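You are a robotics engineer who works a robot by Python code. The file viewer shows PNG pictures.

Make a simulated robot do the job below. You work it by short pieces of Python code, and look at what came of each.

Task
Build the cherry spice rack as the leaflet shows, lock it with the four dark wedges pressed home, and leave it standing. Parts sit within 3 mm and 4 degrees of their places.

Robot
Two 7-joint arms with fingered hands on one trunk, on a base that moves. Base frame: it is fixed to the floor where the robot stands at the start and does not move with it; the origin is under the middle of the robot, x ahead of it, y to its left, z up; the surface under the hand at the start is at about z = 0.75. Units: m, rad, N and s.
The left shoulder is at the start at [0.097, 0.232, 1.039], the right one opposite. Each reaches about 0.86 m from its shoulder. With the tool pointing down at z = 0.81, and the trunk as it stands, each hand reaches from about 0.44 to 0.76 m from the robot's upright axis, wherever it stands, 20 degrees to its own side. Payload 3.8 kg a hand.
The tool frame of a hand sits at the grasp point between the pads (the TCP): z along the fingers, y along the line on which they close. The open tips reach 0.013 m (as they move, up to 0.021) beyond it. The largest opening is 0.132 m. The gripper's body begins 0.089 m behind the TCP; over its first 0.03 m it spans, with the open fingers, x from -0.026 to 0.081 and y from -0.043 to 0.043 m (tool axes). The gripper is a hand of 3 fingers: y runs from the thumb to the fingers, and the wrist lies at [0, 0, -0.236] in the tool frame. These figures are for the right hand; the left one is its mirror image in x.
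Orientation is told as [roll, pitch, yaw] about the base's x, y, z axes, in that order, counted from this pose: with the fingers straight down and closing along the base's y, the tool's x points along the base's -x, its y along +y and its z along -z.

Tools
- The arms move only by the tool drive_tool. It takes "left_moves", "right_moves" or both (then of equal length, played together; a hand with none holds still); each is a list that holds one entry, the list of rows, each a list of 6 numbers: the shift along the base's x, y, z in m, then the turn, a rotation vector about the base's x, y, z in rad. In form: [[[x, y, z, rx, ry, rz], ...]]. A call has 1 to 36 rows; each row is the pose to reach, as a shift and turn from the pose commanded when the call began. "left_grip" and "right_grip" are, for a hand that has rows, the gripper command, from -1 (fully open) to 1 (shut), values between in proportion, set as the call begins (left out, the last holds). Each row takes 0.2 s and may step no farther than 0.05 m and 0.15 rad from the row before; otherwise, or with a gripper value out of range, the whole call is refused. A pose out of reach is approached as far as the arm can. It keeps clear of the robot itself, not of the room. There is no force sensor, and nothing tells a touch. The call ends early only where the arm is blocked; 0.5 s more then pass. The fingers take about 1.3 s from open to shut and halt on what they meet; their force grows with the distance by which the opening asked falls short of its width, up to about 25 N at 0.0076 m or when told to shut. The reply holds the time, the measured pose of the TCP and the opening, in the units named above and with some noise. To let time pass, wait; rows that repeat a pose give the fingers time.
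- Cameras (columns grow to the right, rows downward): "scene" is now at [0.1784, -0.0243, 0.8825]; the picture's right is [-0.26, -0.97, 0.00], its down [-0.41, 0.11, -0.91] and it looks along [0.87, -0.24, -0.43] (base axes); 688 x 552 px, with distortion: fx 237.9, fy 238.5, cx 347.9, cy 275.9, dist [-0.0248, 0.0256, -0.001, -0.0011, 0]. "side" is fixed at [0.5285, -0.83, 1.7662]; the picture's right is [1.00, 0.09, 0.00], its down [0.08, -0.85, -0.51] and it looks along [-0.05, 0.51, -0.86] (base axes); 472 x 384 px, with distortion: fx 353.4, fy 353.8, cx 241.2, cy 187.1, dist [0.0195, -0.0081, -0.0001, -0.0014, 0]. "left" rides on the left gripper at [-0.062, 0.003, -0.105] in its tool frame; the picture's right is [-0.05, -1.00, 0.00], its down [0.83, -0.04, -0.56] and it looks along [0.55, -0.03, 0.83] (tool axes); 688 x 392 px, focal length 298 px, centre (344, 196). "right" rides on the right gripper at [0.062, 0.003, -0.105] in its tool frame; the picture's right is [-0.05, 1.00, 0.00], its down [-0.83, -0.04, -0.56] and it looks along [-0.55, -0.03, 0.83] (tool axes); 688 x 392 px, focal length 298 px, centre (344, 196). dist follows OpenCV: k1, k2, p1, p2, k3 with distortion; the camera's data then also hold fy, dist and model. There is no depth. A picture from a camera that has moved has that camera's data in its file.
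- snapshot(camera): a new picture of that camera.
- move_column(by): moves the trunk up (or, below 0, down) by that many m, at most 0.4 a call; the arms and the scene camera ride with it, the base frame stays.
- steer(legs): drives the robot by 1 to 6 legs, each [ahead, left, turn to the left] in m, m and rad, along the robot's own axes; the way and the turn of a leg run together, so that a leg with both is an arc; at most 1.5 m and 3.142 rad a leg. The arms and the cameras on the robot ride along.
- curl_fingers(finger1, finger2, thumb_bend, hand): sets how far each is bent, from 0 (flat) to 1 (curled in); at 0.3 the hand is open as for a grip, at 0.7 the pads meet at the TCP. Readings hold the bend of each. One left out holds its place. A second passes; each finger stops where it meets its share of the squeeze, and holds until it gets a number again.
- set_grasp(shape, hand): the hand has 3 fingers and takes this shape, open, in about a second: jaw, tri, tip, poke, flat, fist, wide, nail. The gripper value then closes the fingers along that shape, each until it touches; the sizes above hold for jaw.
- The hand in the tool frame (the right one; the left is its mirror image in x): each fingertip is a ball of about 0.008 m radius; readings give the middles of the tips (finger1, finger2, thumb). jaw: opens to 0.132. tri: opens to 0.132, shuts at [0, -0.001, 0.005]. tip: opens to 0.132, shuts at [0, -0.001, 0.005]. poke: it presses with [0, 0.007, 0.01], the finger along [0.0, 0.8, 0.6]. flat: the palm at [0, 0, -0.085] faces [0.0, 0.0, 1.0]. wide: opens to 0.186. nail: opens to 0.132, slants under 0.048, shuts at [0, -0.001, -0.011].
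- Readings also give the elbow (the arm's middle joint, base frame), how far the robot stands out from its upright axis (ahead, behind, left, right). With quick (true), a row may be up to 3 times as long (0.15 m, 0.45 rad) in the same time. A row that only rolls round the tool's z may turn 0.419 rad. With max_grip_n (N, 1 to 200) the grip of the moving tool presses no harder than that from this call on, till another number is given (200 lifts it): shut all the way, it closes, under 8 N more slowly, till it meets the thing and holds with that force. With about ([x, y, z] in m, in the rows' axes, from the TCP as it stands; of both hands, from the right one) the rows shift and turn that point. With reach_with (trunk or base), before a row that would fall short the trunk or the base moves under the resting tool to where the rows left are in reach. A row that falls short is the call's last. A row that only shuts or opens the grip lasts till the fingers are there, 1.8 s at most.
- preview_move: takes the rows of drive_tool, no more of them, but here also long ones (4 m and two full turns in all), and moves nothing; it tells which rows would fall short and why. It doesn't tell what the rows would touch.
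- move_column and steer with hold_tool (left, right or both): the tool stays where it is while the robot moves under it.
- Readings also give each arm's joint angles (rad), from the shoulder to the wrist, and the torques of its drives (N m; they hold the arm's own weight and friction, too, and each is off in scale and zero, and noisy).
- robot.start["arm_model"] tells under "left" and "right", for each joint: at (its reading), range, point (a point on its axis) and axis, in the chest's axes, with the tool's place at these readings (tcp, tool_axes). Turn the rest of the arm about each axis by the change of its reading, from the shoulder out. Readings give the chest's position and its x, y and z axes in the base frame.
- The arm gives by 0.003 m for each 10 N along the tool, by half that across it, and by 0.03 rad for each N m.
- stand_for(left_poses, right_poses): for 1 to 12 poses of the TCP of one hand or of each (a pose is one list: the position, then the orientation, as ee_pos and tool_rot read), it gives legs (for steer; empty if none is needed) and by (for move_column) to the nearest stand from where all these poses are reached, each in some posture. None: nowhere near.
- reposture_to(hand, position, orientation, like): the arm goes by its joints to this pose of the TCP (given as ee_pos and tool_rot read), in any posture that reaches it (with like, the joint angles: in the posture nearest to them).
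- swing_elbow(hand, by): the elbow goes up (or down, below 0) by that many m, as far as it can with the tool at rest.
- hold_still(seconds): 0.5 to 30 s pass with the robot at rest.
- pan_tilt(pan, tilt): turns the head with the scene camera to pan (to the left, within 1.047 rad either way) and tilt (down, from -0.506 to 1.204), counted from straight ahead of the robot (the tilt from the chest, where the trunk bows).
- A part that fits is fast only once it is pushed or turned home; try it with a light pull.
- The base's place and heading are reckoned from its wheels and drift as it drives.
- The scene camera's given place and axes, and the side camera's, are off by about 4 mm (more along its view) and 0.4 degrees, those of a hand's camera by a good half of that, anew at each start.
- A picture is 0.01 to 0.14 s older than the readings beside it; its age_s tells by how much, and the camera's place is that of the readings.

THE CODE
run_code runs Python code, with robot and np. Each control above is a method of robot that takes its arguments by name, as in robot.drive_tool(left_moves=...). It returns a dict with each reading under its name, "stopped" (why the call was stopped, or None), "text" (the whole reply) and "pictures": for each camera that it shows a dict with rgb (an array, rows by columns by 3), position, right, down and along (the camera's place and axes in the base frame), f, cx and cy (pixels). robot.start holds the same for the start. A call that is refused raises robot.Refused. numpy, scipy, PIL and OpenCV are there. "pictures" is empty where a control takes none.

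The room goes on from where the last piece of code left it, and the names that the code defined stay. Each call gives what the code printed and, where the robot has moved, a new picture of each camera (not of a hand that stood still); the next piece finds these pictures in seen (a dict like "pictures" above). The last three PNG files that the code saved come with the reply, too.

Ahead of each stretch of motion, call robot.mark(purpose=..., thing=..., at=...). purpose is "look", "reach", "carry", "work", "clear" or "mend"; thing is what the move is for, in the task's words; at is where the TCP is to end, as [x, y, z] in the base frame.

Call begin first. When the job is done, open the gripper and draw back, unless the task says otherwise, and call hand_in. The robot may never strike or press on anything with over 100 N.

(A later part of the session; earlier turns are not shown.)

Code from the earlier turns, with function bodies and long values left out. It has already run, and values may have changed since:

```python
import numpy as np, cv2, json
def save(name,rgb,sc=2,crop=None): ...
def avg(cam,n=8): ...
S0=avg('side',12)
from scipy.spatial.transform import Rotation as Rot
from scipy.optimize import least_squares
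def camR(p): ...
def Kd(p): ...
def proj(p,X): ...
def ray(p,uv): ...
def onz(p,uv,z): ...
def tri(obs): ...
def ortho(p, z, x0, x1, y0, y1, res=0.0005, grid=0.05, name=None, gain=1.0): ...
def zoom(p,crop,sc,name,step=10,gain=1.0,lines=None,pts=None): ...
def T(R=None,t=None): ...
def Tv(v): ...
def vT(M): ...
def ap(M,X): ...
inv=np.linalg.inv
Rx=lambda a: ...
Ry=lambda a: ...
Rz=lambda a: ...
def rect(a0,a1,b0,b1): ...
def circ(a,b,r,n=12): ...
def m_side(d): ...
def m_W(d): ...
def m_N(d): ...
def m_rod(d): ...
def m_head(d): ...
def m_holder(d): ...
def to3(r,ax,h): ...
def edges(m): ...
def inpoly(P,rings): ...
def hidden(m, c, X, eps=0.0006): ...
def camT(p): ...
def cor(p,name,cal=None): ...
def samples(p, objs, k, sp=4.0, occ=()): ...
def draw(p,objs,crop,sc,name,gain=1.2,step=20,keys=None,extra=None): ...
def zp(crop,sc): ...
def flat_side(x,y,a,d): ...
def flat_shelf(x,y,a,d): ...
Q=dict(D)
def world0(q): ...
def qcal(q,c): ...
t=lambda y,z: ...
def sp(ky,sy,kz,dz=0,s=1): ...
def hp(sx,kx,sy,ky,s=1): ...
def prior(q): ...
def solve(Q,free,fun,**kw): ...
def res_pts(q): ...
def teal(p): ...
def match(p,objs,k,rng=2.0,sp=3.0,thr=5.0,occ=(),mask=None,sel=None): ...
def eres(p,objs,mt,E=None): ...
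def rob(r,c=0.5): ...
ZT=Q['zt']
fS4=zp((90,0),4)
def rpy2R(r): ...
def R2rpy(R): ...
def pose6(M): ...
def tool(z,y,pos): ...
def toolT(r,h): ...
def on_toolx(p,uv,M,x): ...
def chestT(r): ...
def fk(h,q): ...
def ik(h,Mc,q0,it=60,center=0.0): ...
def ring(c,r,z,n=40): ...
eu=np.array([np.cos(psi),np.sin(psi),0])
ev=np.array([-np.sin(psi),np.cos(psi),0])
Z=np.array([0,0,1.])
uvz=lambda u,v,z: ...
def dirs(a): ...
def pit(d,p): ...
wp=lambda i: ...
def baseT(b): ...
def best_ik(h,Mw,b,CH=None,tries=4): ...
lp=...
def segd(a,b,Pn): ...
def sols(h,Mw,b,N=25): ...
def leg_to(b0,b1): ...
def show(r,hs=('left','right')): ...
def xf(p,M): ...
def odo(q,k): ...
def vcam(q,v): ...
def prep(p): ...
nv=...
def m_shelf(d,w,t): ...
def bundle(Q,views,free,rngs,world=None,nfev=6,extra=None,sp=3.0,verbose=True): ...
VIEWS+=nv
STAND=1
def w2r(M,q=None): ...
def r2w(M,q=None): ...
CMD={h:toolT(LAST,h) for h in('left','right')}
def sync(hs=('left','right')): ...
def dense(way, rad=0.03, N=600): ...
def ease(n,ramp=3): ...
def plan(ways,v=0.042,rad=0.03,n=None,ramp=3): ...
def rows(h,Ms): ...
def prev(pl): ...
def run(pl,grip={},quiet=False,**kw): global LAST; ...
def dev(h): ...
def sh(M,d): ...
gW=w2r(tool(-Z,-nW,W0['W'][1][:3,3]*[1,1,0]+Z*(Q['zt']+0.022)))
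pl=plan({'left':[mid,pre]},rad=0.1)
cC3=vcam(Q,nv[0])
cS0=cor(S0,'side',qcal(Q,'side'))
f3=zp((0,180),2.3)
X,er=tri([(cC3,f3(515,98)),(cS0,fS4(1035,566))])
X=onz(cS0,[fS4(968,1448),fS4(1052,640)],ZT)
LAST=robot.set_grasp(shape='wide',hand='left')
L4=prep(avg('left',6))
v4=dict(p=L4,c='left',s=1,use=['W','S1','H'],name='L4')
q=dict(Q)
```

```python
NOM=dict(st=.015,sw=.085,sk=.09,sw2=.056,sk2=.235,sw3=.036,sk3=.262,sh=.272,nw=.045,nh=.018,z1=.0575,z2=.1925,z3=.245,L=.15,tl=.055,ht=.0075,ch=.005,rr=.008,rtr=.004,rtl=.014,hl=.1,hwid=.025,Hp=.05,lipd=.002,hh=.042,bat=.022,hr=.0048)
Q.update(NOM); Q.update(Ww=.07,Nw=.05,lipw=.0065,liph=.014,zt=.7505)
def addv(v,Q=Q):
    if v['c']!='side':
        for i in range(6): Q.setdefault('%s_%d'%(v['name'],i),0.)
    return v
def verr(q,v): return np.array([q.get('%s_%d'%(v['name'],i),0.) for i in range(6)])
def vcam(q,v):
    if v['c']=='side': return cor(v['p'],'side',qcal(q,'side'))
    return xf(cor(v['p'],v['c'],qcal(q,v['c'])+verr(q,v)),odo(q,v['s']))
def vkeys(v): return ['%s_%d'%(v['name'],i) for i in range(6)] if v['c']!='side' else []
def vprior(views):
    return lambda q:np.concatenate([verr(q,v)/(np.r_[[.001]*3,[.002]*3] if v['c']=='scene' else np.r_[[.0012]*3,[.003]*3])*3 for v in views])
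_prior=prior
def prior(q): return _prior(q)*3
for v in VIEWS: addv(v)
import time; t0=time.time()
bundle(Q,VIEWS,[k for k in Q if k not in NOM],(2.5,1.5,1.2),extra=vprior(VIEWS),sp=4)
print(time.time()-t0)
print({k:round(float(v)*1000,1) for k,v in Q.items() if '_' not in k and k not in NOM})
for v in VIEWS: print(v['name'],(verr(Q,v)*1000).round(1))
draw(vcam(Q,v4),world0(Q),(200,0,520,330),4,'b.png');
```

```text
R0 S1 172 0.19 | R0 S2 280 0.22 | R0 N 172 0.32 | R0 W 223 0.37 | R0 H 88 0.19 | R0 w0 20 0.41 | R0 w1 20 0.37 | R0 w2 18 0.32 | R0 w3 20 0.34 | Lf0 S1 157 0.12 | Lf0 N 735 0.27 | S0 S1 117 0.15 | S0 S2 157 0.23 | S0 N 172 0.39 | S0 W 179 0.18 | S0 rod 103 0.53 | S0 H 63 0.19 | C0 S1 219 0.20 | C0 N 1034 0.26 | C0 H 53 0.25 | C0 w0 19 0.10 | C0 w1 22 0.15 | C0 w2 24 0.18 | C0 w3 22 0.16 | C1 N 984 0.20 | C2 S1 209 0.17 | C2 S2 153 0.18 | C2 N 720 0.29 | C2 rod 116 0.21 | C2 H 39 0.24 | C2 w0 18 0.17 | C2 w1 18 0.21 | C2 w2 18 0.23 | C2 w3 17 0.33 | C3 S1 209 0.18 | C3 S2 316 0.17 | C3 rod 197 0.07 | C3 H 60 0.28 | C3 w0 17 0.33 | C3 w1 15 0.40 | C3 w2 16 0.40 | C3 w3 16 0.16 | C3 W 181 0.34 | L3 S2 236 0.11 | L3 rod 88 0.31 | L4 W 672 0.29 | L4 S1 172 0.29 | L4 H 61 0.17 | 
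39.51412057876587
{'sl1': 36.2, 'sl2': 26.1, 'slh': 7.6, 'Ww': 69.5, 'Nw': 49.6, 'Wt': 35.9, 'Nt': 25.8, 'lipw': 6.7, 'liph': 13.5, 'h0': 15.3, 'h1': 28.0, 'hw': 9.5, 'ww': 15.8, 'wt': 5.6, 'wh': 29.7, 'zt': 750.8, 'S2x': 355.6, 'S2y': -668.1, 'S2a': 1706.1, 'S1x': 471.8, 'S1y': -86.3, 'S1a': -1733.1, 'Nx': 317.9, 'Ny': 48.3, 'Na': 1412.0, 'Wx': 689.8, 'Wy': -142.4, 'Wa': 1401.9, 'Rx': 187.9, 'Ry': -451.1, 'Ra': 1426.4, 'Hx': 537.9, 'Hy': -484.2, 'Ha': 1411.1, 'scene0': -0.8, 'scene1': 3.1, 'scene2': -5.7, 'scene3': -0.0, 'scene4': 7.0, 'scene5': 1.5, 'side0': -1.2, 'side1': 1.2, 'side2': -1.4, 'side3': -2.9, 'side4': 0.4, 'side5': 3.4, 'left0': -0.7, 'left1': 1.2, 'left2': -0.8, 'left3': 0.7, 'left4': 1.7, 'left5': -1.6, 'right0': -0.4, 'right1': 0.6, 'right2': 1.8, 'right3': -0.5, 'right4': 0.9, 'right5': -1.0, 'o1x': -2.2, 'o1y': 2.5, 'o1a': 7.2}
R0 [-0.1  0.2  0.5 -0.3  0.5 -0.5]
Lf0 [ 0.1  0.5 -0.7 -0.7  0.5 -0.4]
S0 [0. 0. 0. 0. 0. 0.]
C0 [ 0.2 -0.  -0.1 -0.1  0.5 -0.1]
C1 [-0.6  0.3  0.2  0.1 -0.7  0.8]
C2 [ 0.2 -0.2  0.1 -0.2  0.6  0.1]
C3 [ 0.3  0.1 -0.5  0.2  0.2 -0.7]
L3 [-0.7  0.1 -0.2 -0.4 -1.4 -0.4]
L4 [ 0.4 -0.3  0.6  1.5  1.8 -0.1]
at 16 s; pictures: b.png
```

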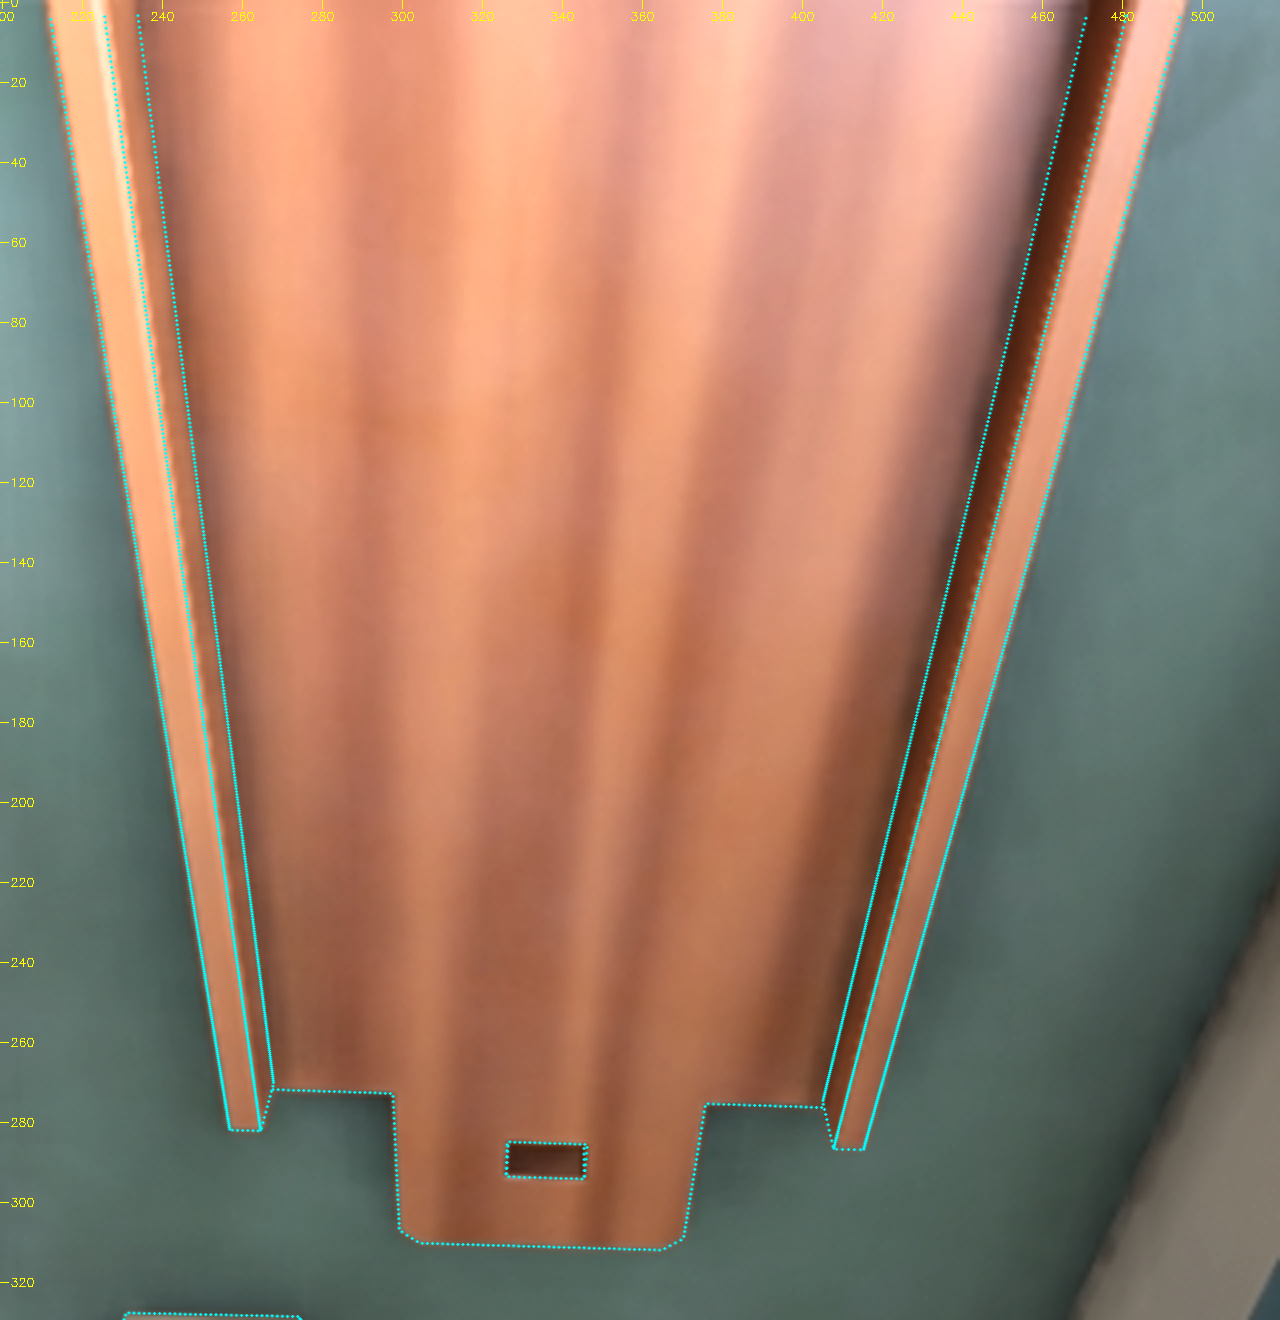

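```python
def local(v,Mw,q=None):
    # pose of a thing in the reckoned frame as this view sees it (mount corrected, no view error)
    q=q or Q; return camT(cor(v['p'],v['c'],qcal(q,v['c'])))@inv(camT(vcam(q,v)))@Mw
W0=world0(Q); Wr=local(v4,W0['W'][1]); print(vT(Wr),vT(w2r(W0['W'][1])))
aw=np.arctan2(Wr[1,0],Wr[0,0]); eW,nW=dirs(aw)
gW=tool(-Z,-nW,[Wr[0,3],Wr[1,3],Q['zt']+0.0215])
run(plan({'left':[gW]},v=0.025))
```

```text
[ 0.6901 -0.1499  0.759   0.0001  0.0022  1.3936] [ 0.6909 -0.1499  0.7583  0.      0.      1.3947]
t 17.3 stopped None base [-0.0651, -0.5401, -0.467] chest [-0.0194, -0.5654, 1.0249]
  left [0.6903, -0.1512, 0.7723] [-0.003, -0.002, 1.391] w 0.1651 q [1.738, 1.562, -1.616, 0.665, -1.096, 1.375, -0.251] elb [0.3986, -0.1984, 1.0531]
  off left [ 0.2 -1.3  0.   1.4 -3.3 -2.7]
at 17 s; pictures: scene, left, side
```

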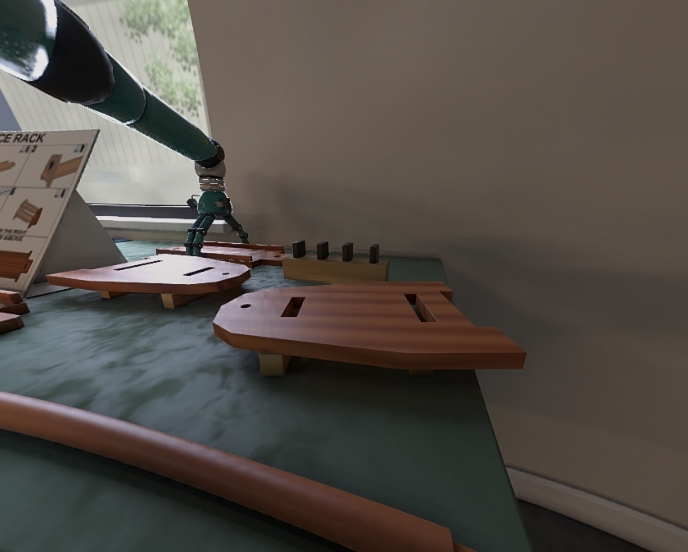

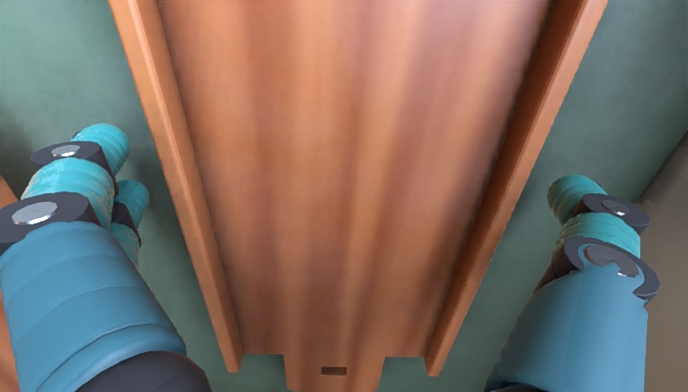

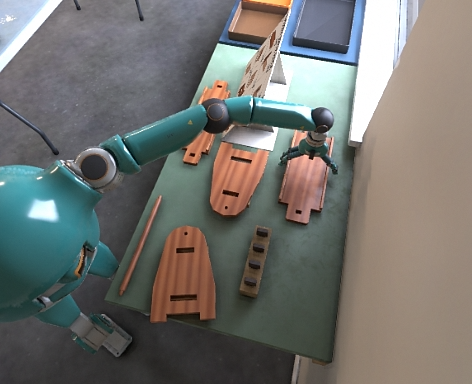

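```python
L5=prep(avg('left',4))
def grip(h,g,**kw):
    run({h:[CMD[h].copy()]},grip={h:g},**kw); print('  tips',LAST[h+'_fingertips'],LAST[h+'_bend'])
grip('left',1.0)
print(LAST['left_joint torques'])
```

```text
t 19.4 stopped None base [-0.0651, -0.5401, -0.467] chest [-0.0207, -0.5657, 1.0238]
  left [0.6897, -0.1499, 0.7731] [-0.001, -0.003, 1.393] w 0.1291 q [1.74, 1.562, -1.618, 0.665, -1.098, 1.381, -0.251] elb [0.3957, -0.1964, 1.053]
  off left [-0.4  0.   0.8  2.8 -1.5 -0.7]
  tips [[-0.0122, 0.0743, 0.0033], [0.0117, 0.0752, 0.0044], [0.0003, -0.0783, 0.0022]] [0.29, 0.29, 0.31]
[9.39, 7.22, 4.17, -2.03, 0.1, -0.7, -0.04]
at 19 s; pictures: scene, left, side
```

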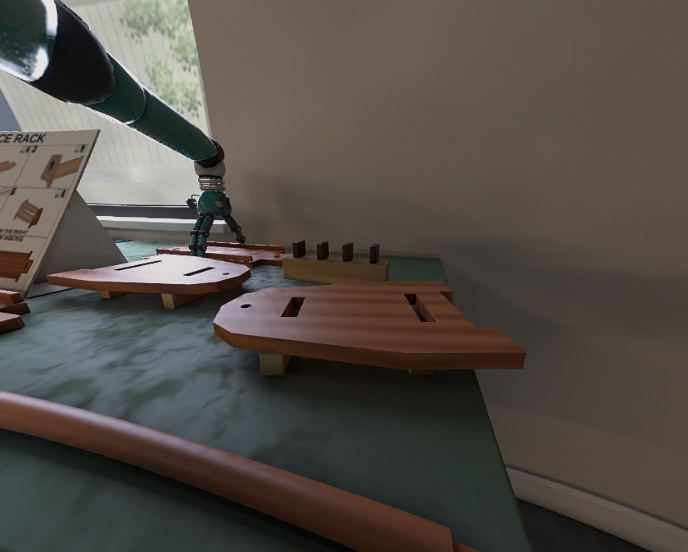

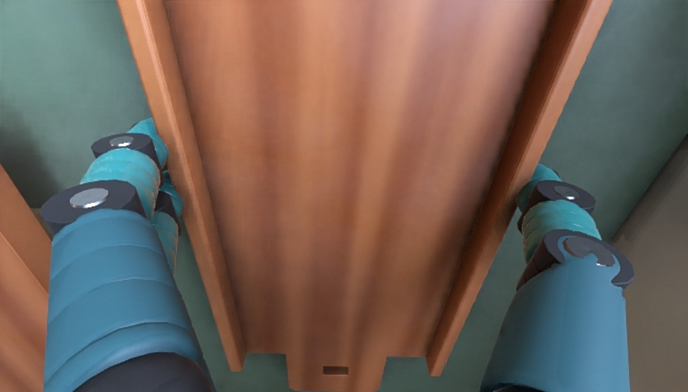

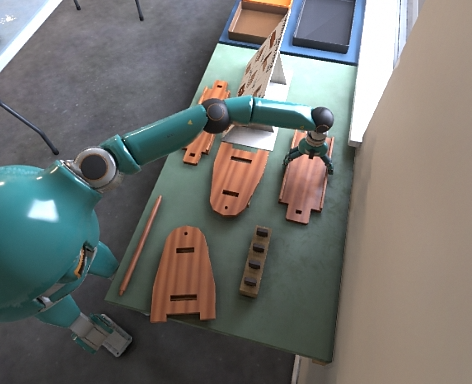

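```python
def fitpose(views,objs,keys,rngs=(5,3,2,1.3),dof=None,sp=3.0,prior_s=(0.01,0.05),sel=None,verbose=True,masks=None):
    # views: corrected pictures; objs: name->(model,pose); each key (or tuple of keys, moved as one) gets 6 dof in the frame of its first member
    objs=dict(objs); groups=[k if isinstance(k,tuple) else (k,) for k in keys]; M0={k:objs[k][1] for g in groups for k in g}
    E={k:edges(objs[k][0]) for k in M0}; x=np.zeros(6*len(groups))
    ps=np.concatenate([np.r_[[prior_s[0]]*3,[prior_s[1]]*3] if dof is None or dof[i] is None else np.array(dof[i],float) for i in range(len(groups))])
    def ob(x):
        o=dict(objs)
        for i,g in enumerate(groups):
            G=M0[g[0]]@Tv(x[6*i:6*i+6])@inv(M0[g[0]])
            for k in g: o[k]=(objs[k][0],G@M0[k])
        return o
    for rng in rngs:
        o=ob(x); MT=[]
        for j,p in enumerate(views):
            for k in M0:
                if p.get('use') and k not in p['use']: continue
                mt=match(p,o,k,rng,sp=sp,sel=(sel or {}).get(k),mask=p.get('mask'))
                if mt: MT.append((j,mt))
        def f(x):
            o=ob(x); return np.r_[np.concatenate([rob(eres(views[j],o,mt,E[mt['k']]),rng/4)*mt['w']/0.6 for j,mt in MT]),3*x/ps]
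        x=least_squares(f,x,x_scale=0.001,max_nfev=10).x
    o=ob(x)
    if verbose: print(' fit',' | '.join('%d:%s n%d %.2f'%(j,mt['k'],len(mt['ei']),np.median(np.abs(eres(views[j],o,mt)))) for j,mt in MT),' dx',(x*1000).round(1))
    return o
def shot(c,n=4):
    p=prep(avg(c,n)); q=cor(p,c,qcal(Q,c))
    if c=='side': q=xf(q,inv(odo(Q,STAND)))
    q['raw']=p; return q
def rpyd(M): return np.round(np.degrees(Rot.from_matrix(M[:3,:3]).as_euler('xyz')),2)
mW=m_W(Q);mN=m_N(Q);mS=m_side(Q);mR=m_rod(Q)
p=shot('left'); o=fitpose([p],{'W':(mW,Wr)},['W']); HW0=inv(toolT(LAST,'left'))@o['W'][1]; print(o['W'][1][:3,3],rpyd(o['W'][1]),HW0)
robot.mark(purpose="carry",thing="wide shelf",at=[0.315,-0.36,0.82])
run(plan({'left':[sh(CMD['left'],0.03*Z)]},v=0.012))
p=shot('left'); o=fitpose([p],{'W':(mW,toolT(LAST,'left')@HW0)},['W']); HW=inv(toolT(LAST,'left'))@o['W'][1]; print(o['W'][1][:3,3],rpyd(o['W'][1]))
print(LAST['left_joint torques'],LAST['left_fingertips'])
draw(p,o,(0,0,688,392),2,'a.png');
```

```text
fit 0:W n1068 0.30  dx [ -0.1  -0.2  -0.4 -20.6  -7.4   4.4]
[ 0.6904 -0.1501  0.7586] [-1.1  -0.33 80.11] [[-1.      0.0051  0.0029  0.0001]
 [ 0.0052  0.9998  0.0182 -0.0007]
 [-0.0028  0.0182 -0.9998  0.0145]
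 [ 0.      0.      0.      1.    ]]
t 20.4 stopped None base [-0.0651, -0.5401, -0.467] chest [-0.0193, -0.5652, 1.0256]
  left [0.6909, -0.1504, 0.8008] [-0.003, -0.001, 1.393] w 0.1291 q [1.806, 1.587, -1.606, 0.672, -1.145, 1.44, -0.241] elb [0.3956, -0.1964, 1.064]
  off left [ 0.8 -0.5 -1.5  0.5 -3.1 -0.7]
 fit 0:W n997 0.21  dx [ 2.2 -0.   0.1  4.8  3.  -2.5]
[ 0.692  -0.1485  0.7864] [-0.94 -0.05 79.96]
[10.64, 7.47, 4.52, -3.23, -0.01, 0.02, -0.06] [[-0.0122, 0.0743, 0.0033], [0.0117, 0.0752, 0.0044], [0.0003, -0.0783, 0.0022]]
at 20 s; pictures: scene, left, side, a.png
```

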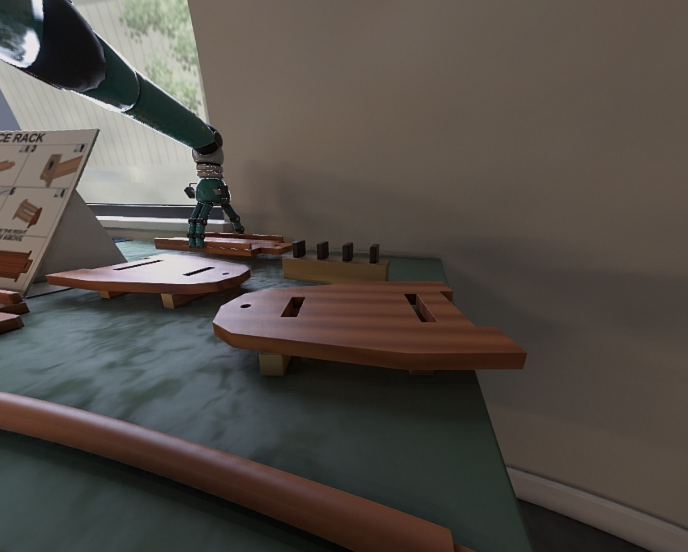

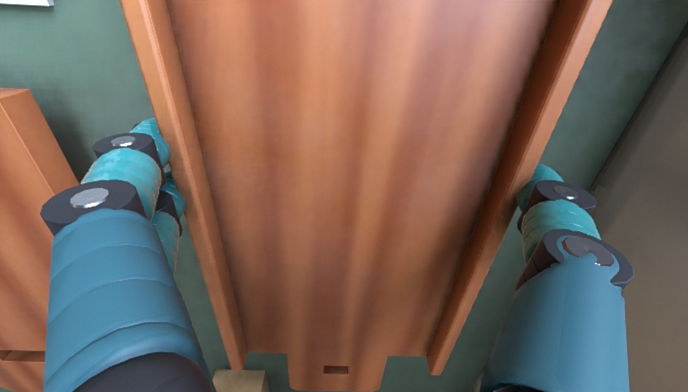

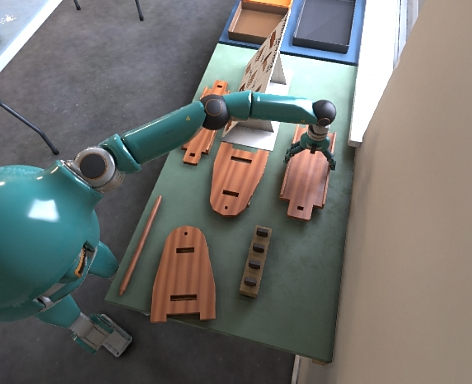

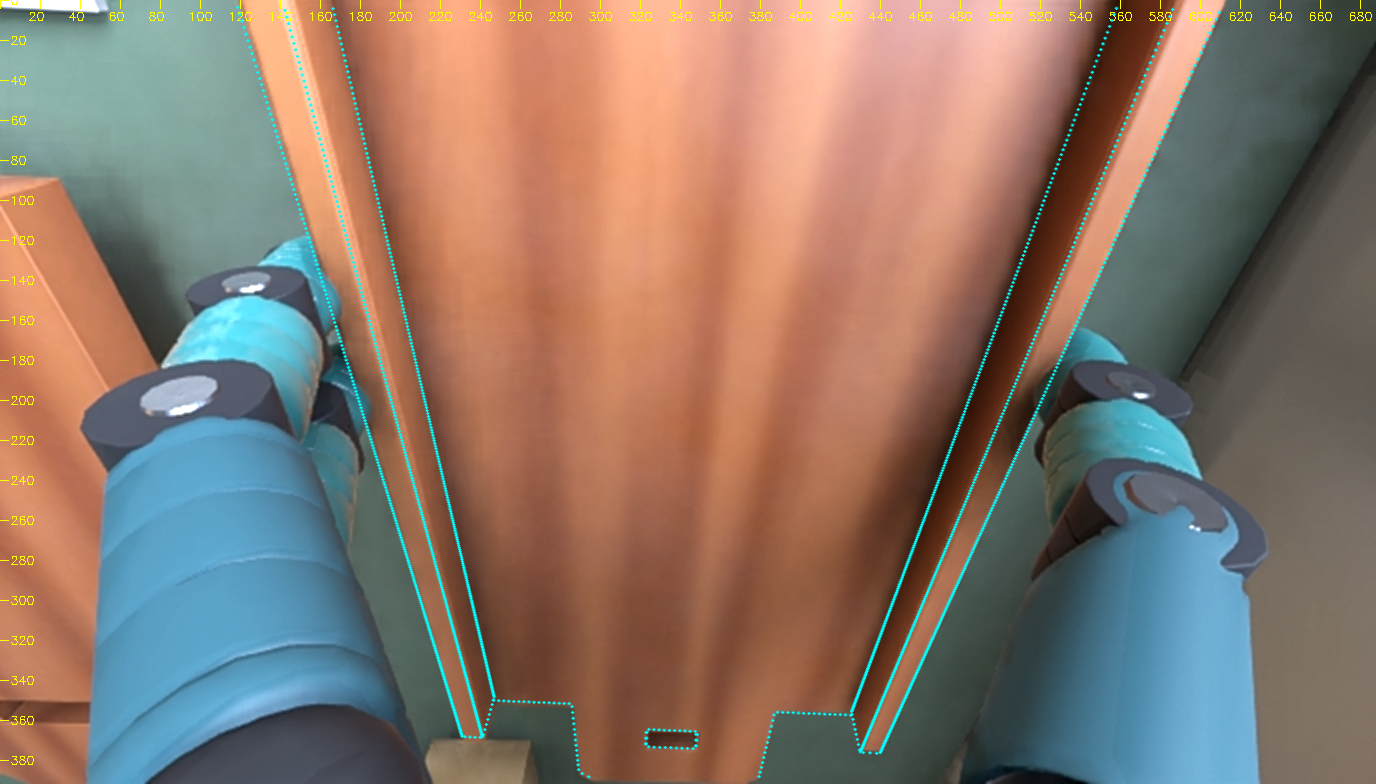

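```python
def mpts(m,step=0.02):
    A,B,_=edges(m); out=[]
    for a_,b_ in zip(A,B):
        n_=max(1,int(np.linalg.norm(b_-a_)/step)); out+=[a_+(b_-a_)*t_ for t_ in np.arange(n_)/n_]
    return np.array(out)
from scipy.spatial import cKDTree
def cloud(o,keys,extra=[]): return cKDTree(np.vstack([ap(o[k][1],mpts(o[k][0],0.005)) for k in keys]+list(extra)))
W0=world0(Q)
a=Q['S2a']; e,n=dirs(a); Apos=uvz(0.422,-0.497,Q['zt'])
B2=(-0.15,-0.42,0.03)
Wwait=T(Rz(a),[0.285,-0.17,0.88])
b0=LAST['robot x, y, heading']; B2r=w2r(baseT(B2)); b1=(B2r[0,3],B2r[1,3],np.arctan2(B2r[1,0],B2r[0,0])); lg=leg_to(b0,b1); print(lg)
Wc=baseT(b0)@inv(baseT(B2))@Wwait   # in the reckoned frame now
Hc=Wc@inv(HW0); Hc=tool(-Z,Hc[:3,1]*[1,1,0],Hc[:3,3]); print(pose6(Hc))
w1=sh(CMD['left'],0.075*Z-0.015*eu-0.02*ev); w2=sh(CMD['left'],0.092*Z-0.07*eu-0.22*ev)
pl=plan({'left':[w1,w2,Hc]},v=0.035,rad=0.04,ramp=4); prev(pl)
tree=cloud(W0,['S1','S2','H','w0','w1','w2','w3','N'],[lp]); pw=mpts(mW)
print([round(tree.query(ap(r2w(M@HW0),pw))[0].min(),3) for M in pl['left']])
for t_ in np.linspace(0,1,9):
    th=lg[2]*t_; d=Rz(b0[2]+th/2)@np.array([lg[0],lg[1],0])*t_*(np.sinc(th/2/np.pi)); Bt=baseT((b0[0]+d[0],b0[1]+d[1],b0[2]+th))
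    print(round(t_,2),'u',round(Bt[:3,3]@eu,3),round(tree.query(ap(r2w(Bt@inv(baseT(b0))@Hc@HW0),pw))[0].min(),3))
```

```text
[-0.11092413799523874, 0.09785667342803363, 0.48979233138632083]
[0.4361587108321155, -0.527435483002599, 0.8945229804637007, 0.0, 0.0, 1.2039183969678446]
19 rows: every row is in reach
left fingertips at the last pose, as now bent (base frame): [[0.37, -0.49, 0.89], [0.361, -0.513, 0.89], [0.51, -0.556, 0.892]]
[np.float64(0.066), np.float64(0.062), np.float64(0.061), np.float64(0.064), np.float64(0.051), np.float64(0.039), np.float64(0.04), np.float64(0.042), np.float64(0.045), np.float64(0.047), np.float64(0.049), np.float64(0.05), np.float64(0.051), np.float64(0.051), np.float64(0.051), np.float64(0.051), np.float64(0.051), np.float64(0.051), np.float64(0.052)]
0.0 u 0.023 0.052
0.12 u 0.013 0.053
0.25 u 0.002 0.065
0.38 u -0.009 0.083
0.5 u -0.022 0.083
0.62 u -0.036 0.053
0.75 u -0.05 0.059
0.88 u -0.065 0.065
1.0 u -0.08 0.086
at 20 s; pictures: scene, side
```

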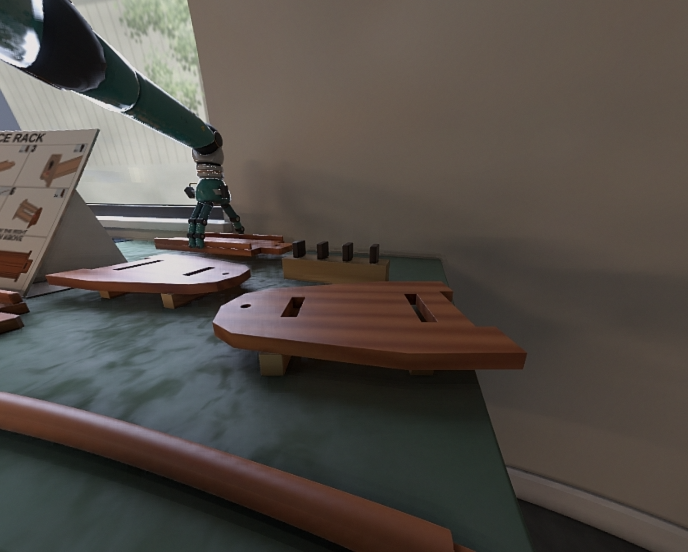

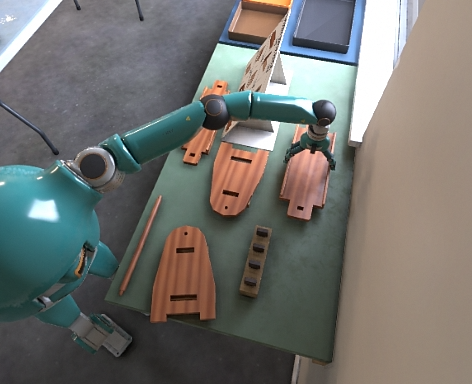

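```python
run(pl)
p=shot('left',2); o=fitpose([p],{'W':(mW,toolT(LAST,'left')@HW)},['W']); print(o['W'][1][:3,3],rpyd(o['W'][1]))
HW1=inv(toolT(LAST,'left'))@o['W'][1]; slip=vT(inv(HW)@HW1); print('slip',slip)
def steer(lg,**kw):
    global LAST
    B0=baseT(LAST['robot x, y, heading']); LAST=robot.steer(legs=[lg],**kw); B1=baseT(LAST['robot x, y, heading'])
    for h in CMD: CMD[h]=B1@inv(B0)@CMD[h]
    show(LAST); print(dev('left'),dev('right'))
if not LAST['stopped'] and np.abs(slip[:3]).max()<0.004 and np.abs(slip[3:]).max()<0.03:
    steer(lg)
    LAST=robot.pan_tilt(pan=-0.15,tilt=0.1)
```

```text
t 24.7 stopped None base [-0.0651, -0.5401, -0.467] chest [-0.0195, -0.5664, 1.0229]
  left [0.4352, -0.5274, 0.8937] [-0.005, -0.003, 1.208] w 0.0224 q [2.306, 1.527, -1.496, 2.119, -1.246, 1.538, 1.18] elb [0.3993, -0.2329, 1.1306]
  off left [-1.   0.  -0.8  1.  -5.7  4.1]
 fit 0:W n98 0.60  dx [ 1.   0.5 -0.9 -7.4  9.4 -2. ]
[ 0.4365 -0.5246  0.8784] [-1.48  0.38 69.24]
slip [ 0.001   0.0005 -0.0009 -0.0074  0.0094 -0.002 ]
t 27.4 stopped None base [-0.1525, -0.4264, 0.035] chest [-0.0981, -0.4237, 1.0229]
  left [0.2823, -0.1718, 0.8942] [-0.005, -0.001, 1.709] w 0.0003 q [2.304, 1.531, -1.494, 2.119, -1.244, 1.538, 1.178] elb [0.105, 0.0717, 1.1296]
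  right [0.1418, -0.8399, 1.0612] [-0.003, 0.001, 0.036] w 0.1319 q [1.538, 2.501, -0.557, 2.007, -0.764, 1.829, 1.862] elb [-0.134, -0.91, 1.2027]
[ 1.5  2.3 -0.3  1.7 -4.8  3.1] [ 0.3  2.6 -0.3 -2.  -1.1  0. ]
at 29 s; pictures: scene, right, left, side
```

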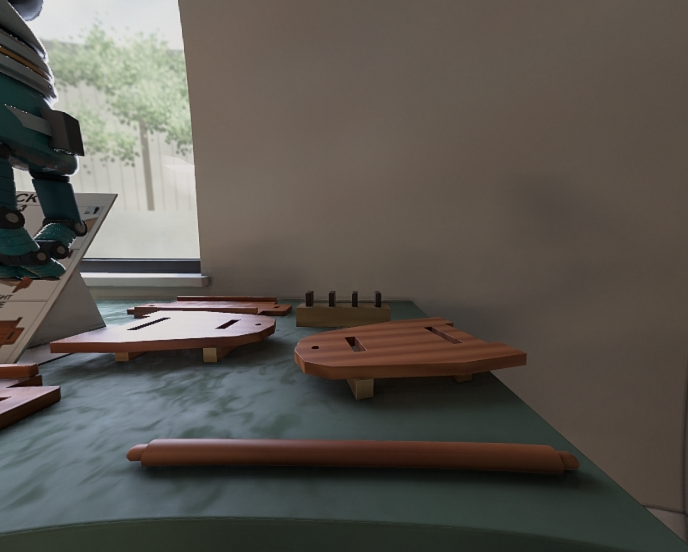

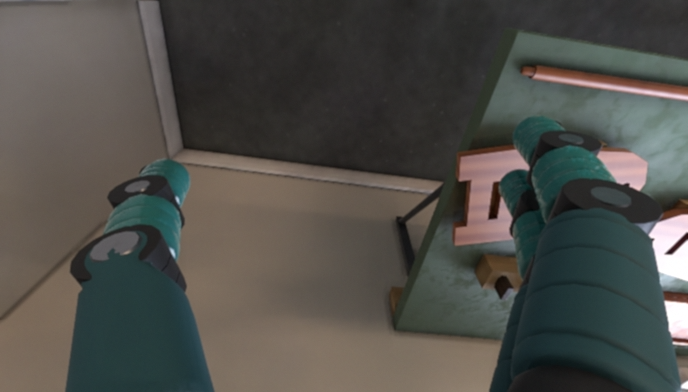

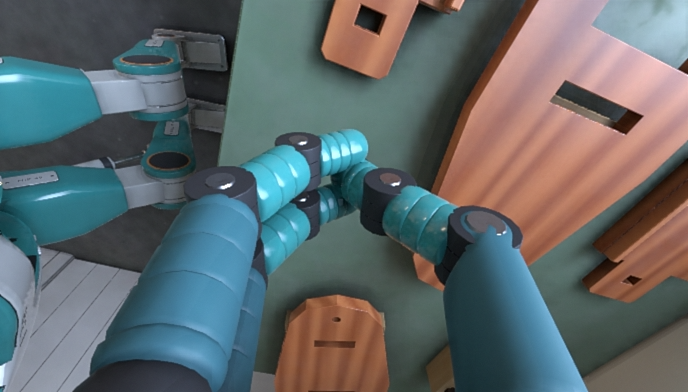

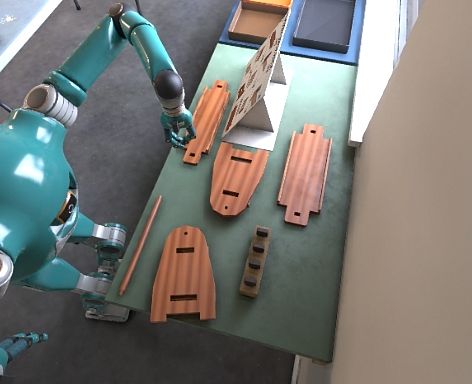

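```python
C6=prep(avg('scene',8)); L6=prep(avg('left',6)); R6=prep(avg('right',6)); S6=prep(avg('side',8))
STAND=2; Q.update(o2x=Q['o1x'],o2y=Q['o1y'],o2a=Q['o1a'])
Q.update(W2x=Q['Wx']-.002,W2y=Q['Wy']-.008,W2a=Q['Wa'])
def world1(q):
    o=world0(q); o['W']=(o['W'][0],flat_shelf(q['W2x'],q['W2y'],q['W2a'],q)); return o
nv=[addv(dict(p=C6,c='scene',s=2,use=['S1','S2','rod','H','w0','w1','w2','w3','N'],name='C6',world=world1)),addv(dict(p=L6,c='left',s=2,use=['S1','S2','N'],name='L6',world=world1)),addv(dict(p=R6,c='right',s=2,use=['S2','rod','H'],name='R6',world=world1))]
bundle(Q,nv,['o2x','o2y','o2a'],(8,5,3,2)); print(Q['o2x'],Q['o2y'],Q['o2a'])
vS6=dict(p=S6,c='side',s=0,use=['W'],name='S6',world=world1)
bundle(Q,[vS6],['W2x','W2y','W2a'],(4,2,1.2)); print(Q['W2x'],Q['W2y'],Q['W2a'])
draw(vcam(Q,vS6),world1(Q),(100,60,360,340),4.5,'a.png')
draw(vcam(Q,nv[1]),world1(Q),(0,0,688,392),2.2,'b.png')
draw(vcam(Q,nv[0]),world1(Q),(0,260,688,500),2.3,'c.png',gain=1.6);
```

```text
C6 S1 304 0.29 | C6 S2 316 0.36 | C6 rod 322 1.08 | C6 H 81 0.33 | C6 w0 18 0.33 | C6 w1 18 0.28 | C6 w2 13 0.45 | C6 w3 18 0.19 | C6 N 141 0.54 | L6 S1 409 0.23 | L6 S2 188 0.42 | L6 N 160 0.30 | R6 S2 221 0.37 | R6 rod 151 0.54 | R6 H 51 0.45 | 
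0.0023118043399348114 -0.000203182128565529 -0.0011285701477337512
S6 W 234 0.17 | 
0.6842240783203433 -0.1503689527032745 1.4097672493825348
at 29 s; pictures: a.png, b.png, c.png
```

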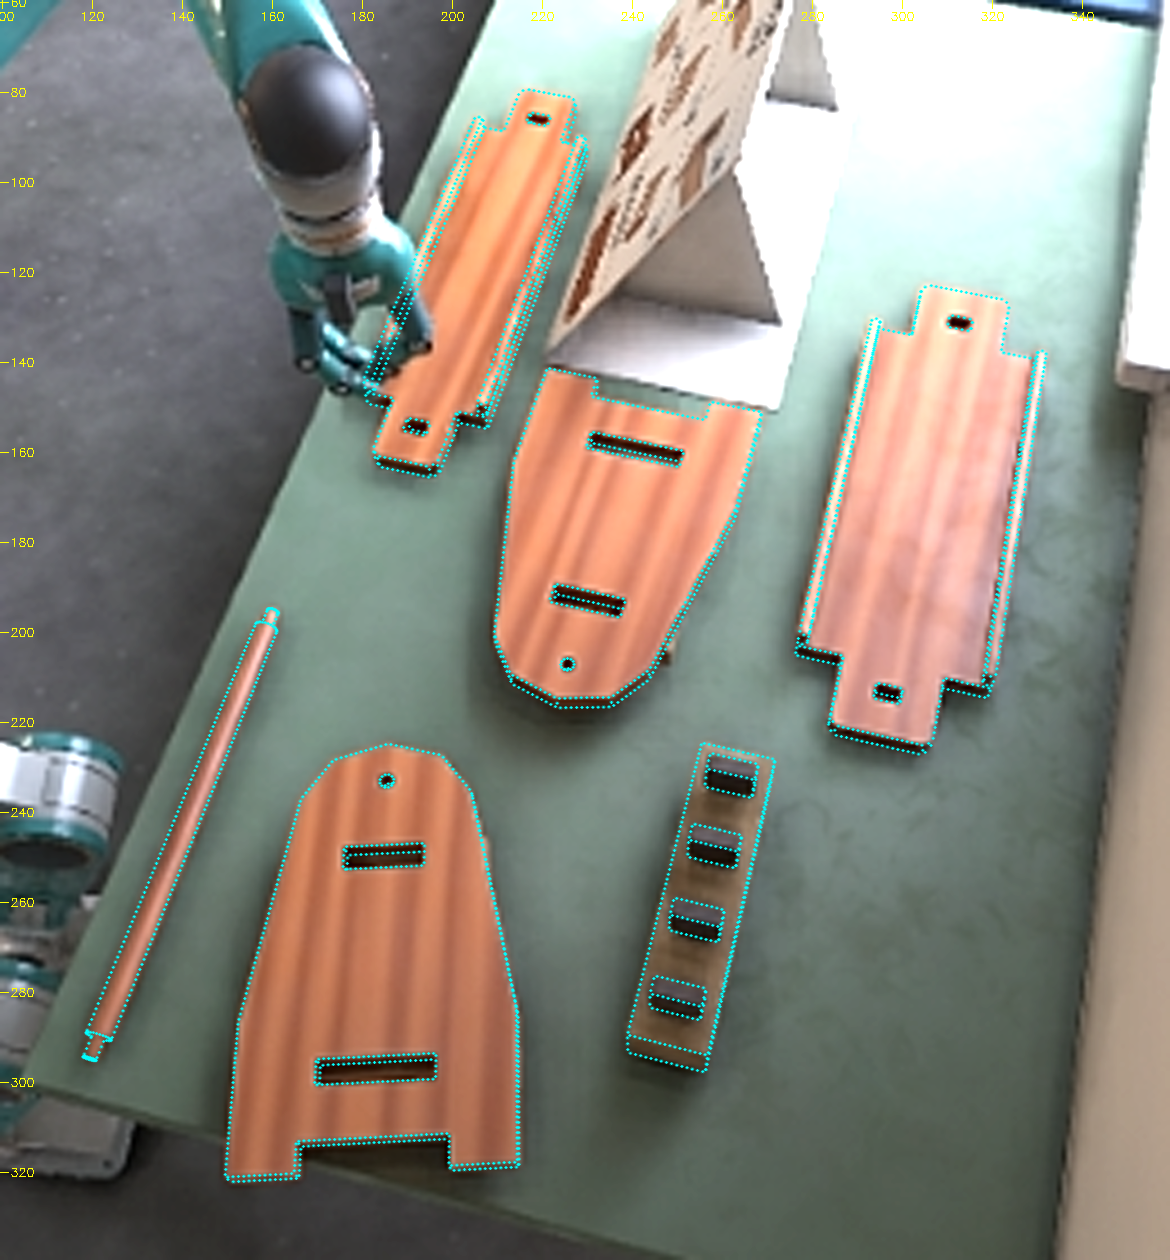

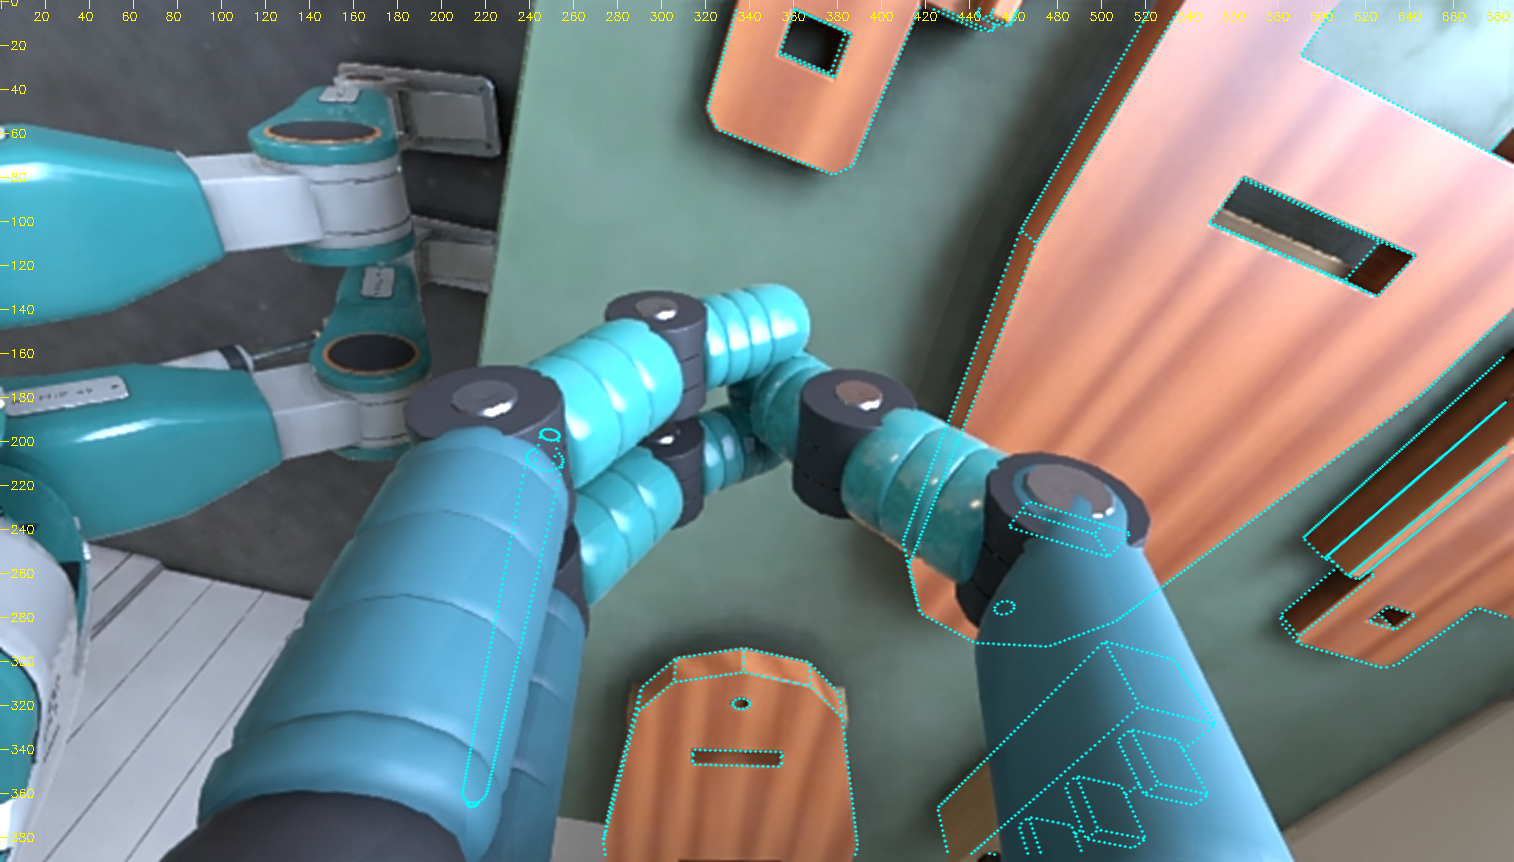

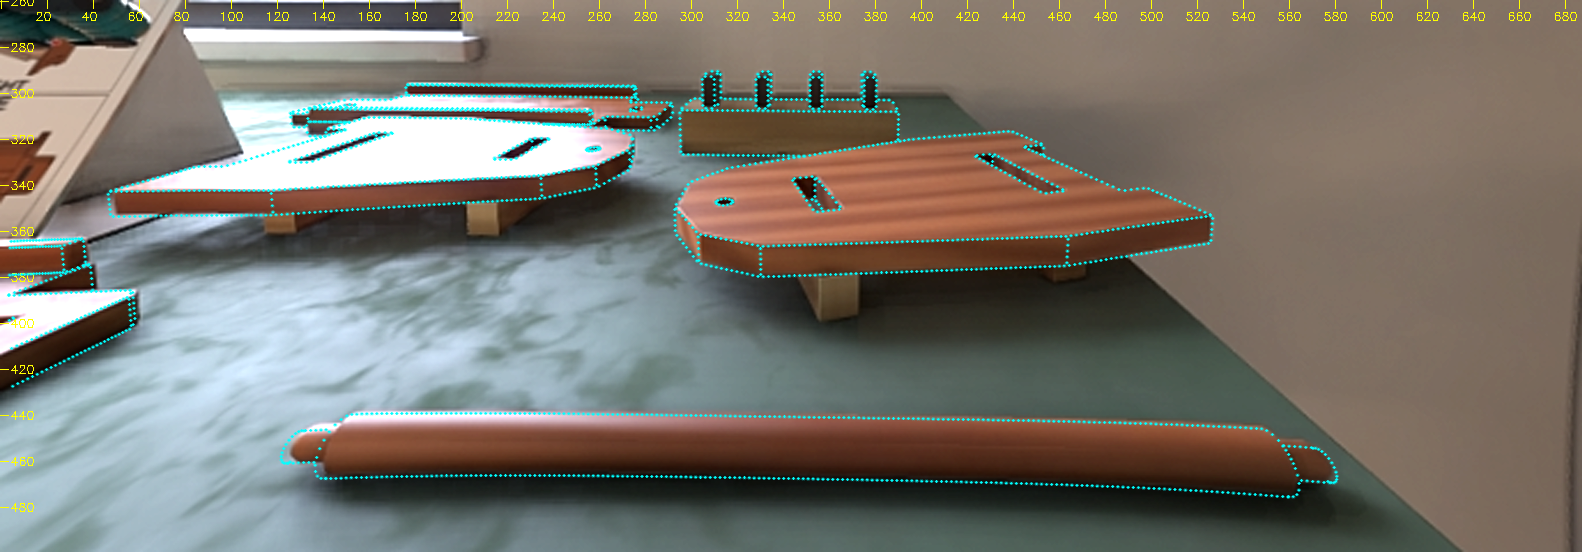

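```python
TLn=toolT(LAST,'left'); pc=cor(L6,'left',qcal(Q,'left'))
print('grasp  PIP,DIP finger',on_toolx(pc,[(88,198),(118,143)],TLn,-0.0225)[:,1:],'thumb',on_toolx(pc,[(588,247),(568,192)],TLn,-0.0105)[:,1:])
print('jaw open finger',on_toolx(pc,[(98,195),(129,141)],TLn,-0.0225)[:,1:],'thumb',on_toolx(pc,[(571,243),(550,187)],TLn,-0.0105)[:,1:])
print('wide165 finger',on_toolx(pc,[(35,212),(66,151)],TLn,-0.0225)[:,1:],'thumb',on_toolx(pc,[(612,259),(616,207)],TLn,-0.0105)[:,1:])
print('wide shut finger',on_toolx(pc,[(219,181),(298,140)],TLn,-0.0225)[:,1:],'thumb',on_toolx(pc,[(486,222),(390,180)],TLn,-0.0105)[:,1:])
print(LAST['left_fingertips'],LAST['left_bend'])
print(np.array(LAST['left_joint torques']))
zoom(prep(L5),(0,90,260,300),5,'a.png',step=20);
```

```text
grasp  PIP,DIP finger [[ 0.0587 -0.054 ]
 [ 0.0694 -0.0264]] thumb [[-0.0605 -0.0495]
 [-0.0727 -0.0221]]
jaw open finger [[ 0.0574 -0.0527]
 [ 0.0673 -0.0247]] thumb [[-0.0568 -0.0482]
 [-0.0681 -0.0193]]
wide165 finger [[ 0.0651 -0.0595]
 [ 0.0791 -0.033 ]] thumb [[-0.0637 -0.0536]
 [-0.0833 -0.03  ]]
wide shut finger [[ 0.0342 -0.0447]
 [ 0.0186 -0.0177]] thumb [[-0.037  -0.0407]
 [-0.0124 -0.0196]]
[[-0.0122, 0.0001, 0.0038], [0.0122, 0.0007, 0.0032], [-0.0003, -0.0022, 0.0003]] [0.73, 0.73, 0.73]
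[10.27  0.65  6.14 -1.65 -0.06 -0.01 -0.01]
at 29 s; pictures: a.png
```

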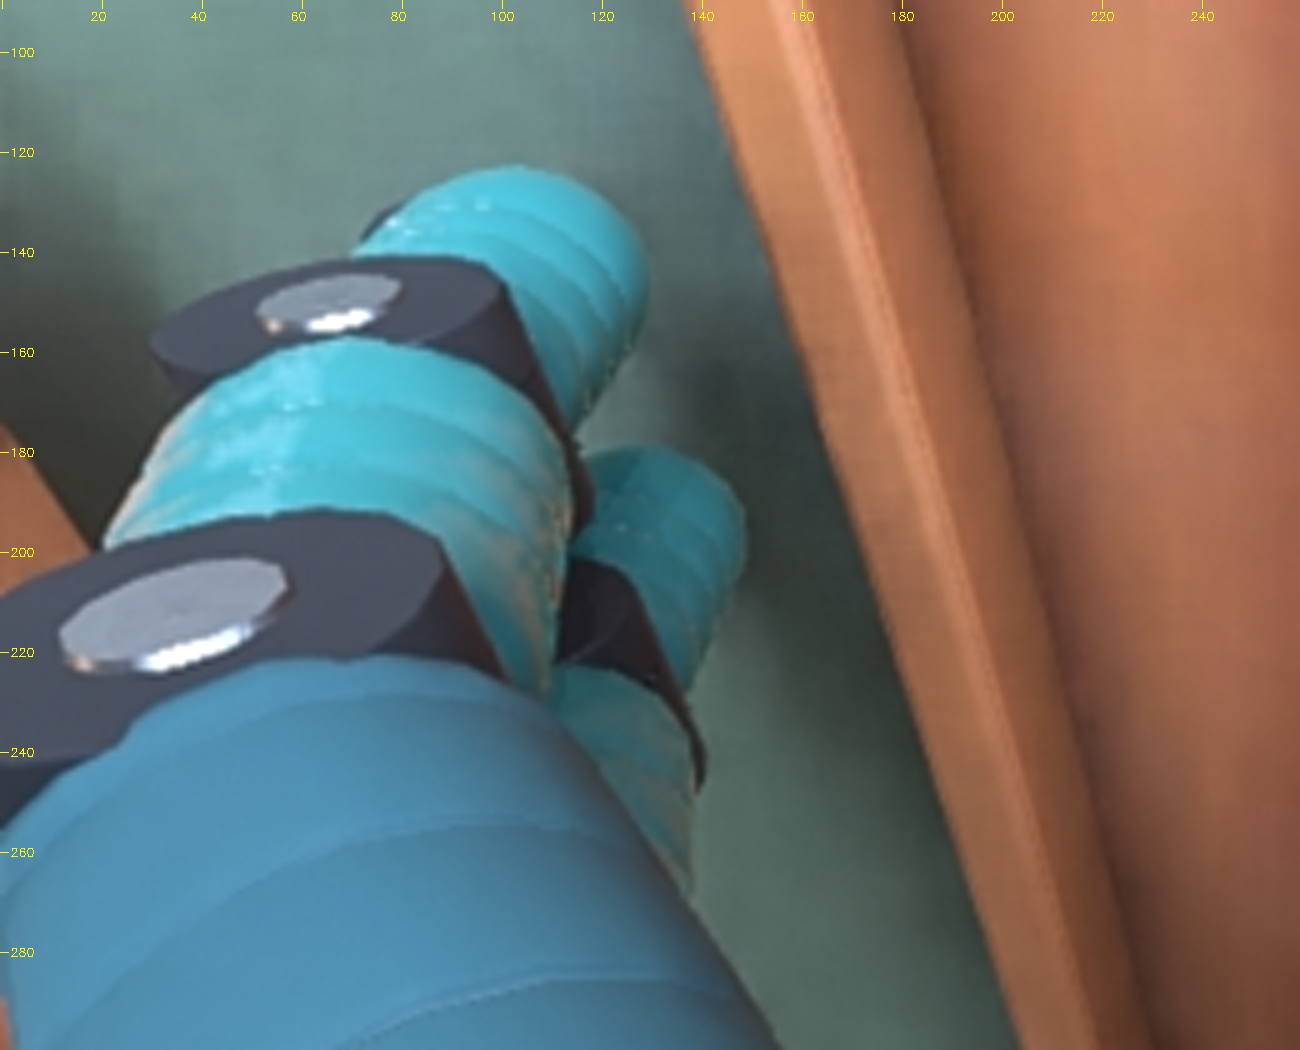

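```python
VIEWS+=nv+[vS6]
robot.mark(purpose="mend",thing="wide shelf",at=[0.684,-0.152,0.764])
sync()
b0=LAST['robot x, y, heading']; Br=w2r(baseT((-0.066,-0.542,-0.455))); lg=leg_to(b0,(Br[0,3],Br[1,3],np.arctan2(Br[1,0],Br[0,0]))); print(lg)
steer(lg); sync()
STAND=3; Q.update(o3x=Q['o2x'],o3y=Q['o2y'],o3a=Q['o2a'])
L7=prep(avg('left',4)); C7=prep(avg('scene',4))
nv=[addv(dict(p=L7,c='left',s=3,use=['S2','H','w0','w1','w2','w3'],name='L7',world=world1))]
bundle(Q,nv,['o3x','o3y','o3a'],(12,8,5,3,2)); print(Q['o3x'],Q['o3y'],Q['o3a'])
draw(vcam(Q,nv[0]),world1(Q),(0,0,688,392),2,'a.png');
```

```text
[0.10826669031821061, -0.09643120953007077, -0.4888714298522664]
t 30.8 stopped None base [-0.0662, -0.5411, -0.465] chest [-0.0205, -0.5635, 1.0215]
  left [0.4341, -0.5272, 0.895] [-0.004, 0.0, 1.205] w 0.0003 q [2.304, 1.529, -1.494, 2.119, -1.246, 1.538, 1.18] elb [0.3992, -0.2285, 1.1306]
  right [-0.0098, -1.0441, 1.0622] [-0.003, 0.0, -0.468] w 0.1319 q [1.538, 2.501, -0.557, 2.007, -0.764, 1.829, 1.862] elb [-0.2822, -0.9742, 1.204]
[-3.5 -0.9  0.9 -0.6  1.3 -4. ] [-4.1  1.4  1.2 -0.4 -0.9 -4. ]
L7 S2 342 0.41 | L7 H 183 0.50 | L7 w2 94 0.39 | L7 w3 84 0.55 | 
-0.004820047644739599 0.00025463361159315084 0.010169222622308072
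at 31 s; pictures: scene, right, left, side, a.png
```

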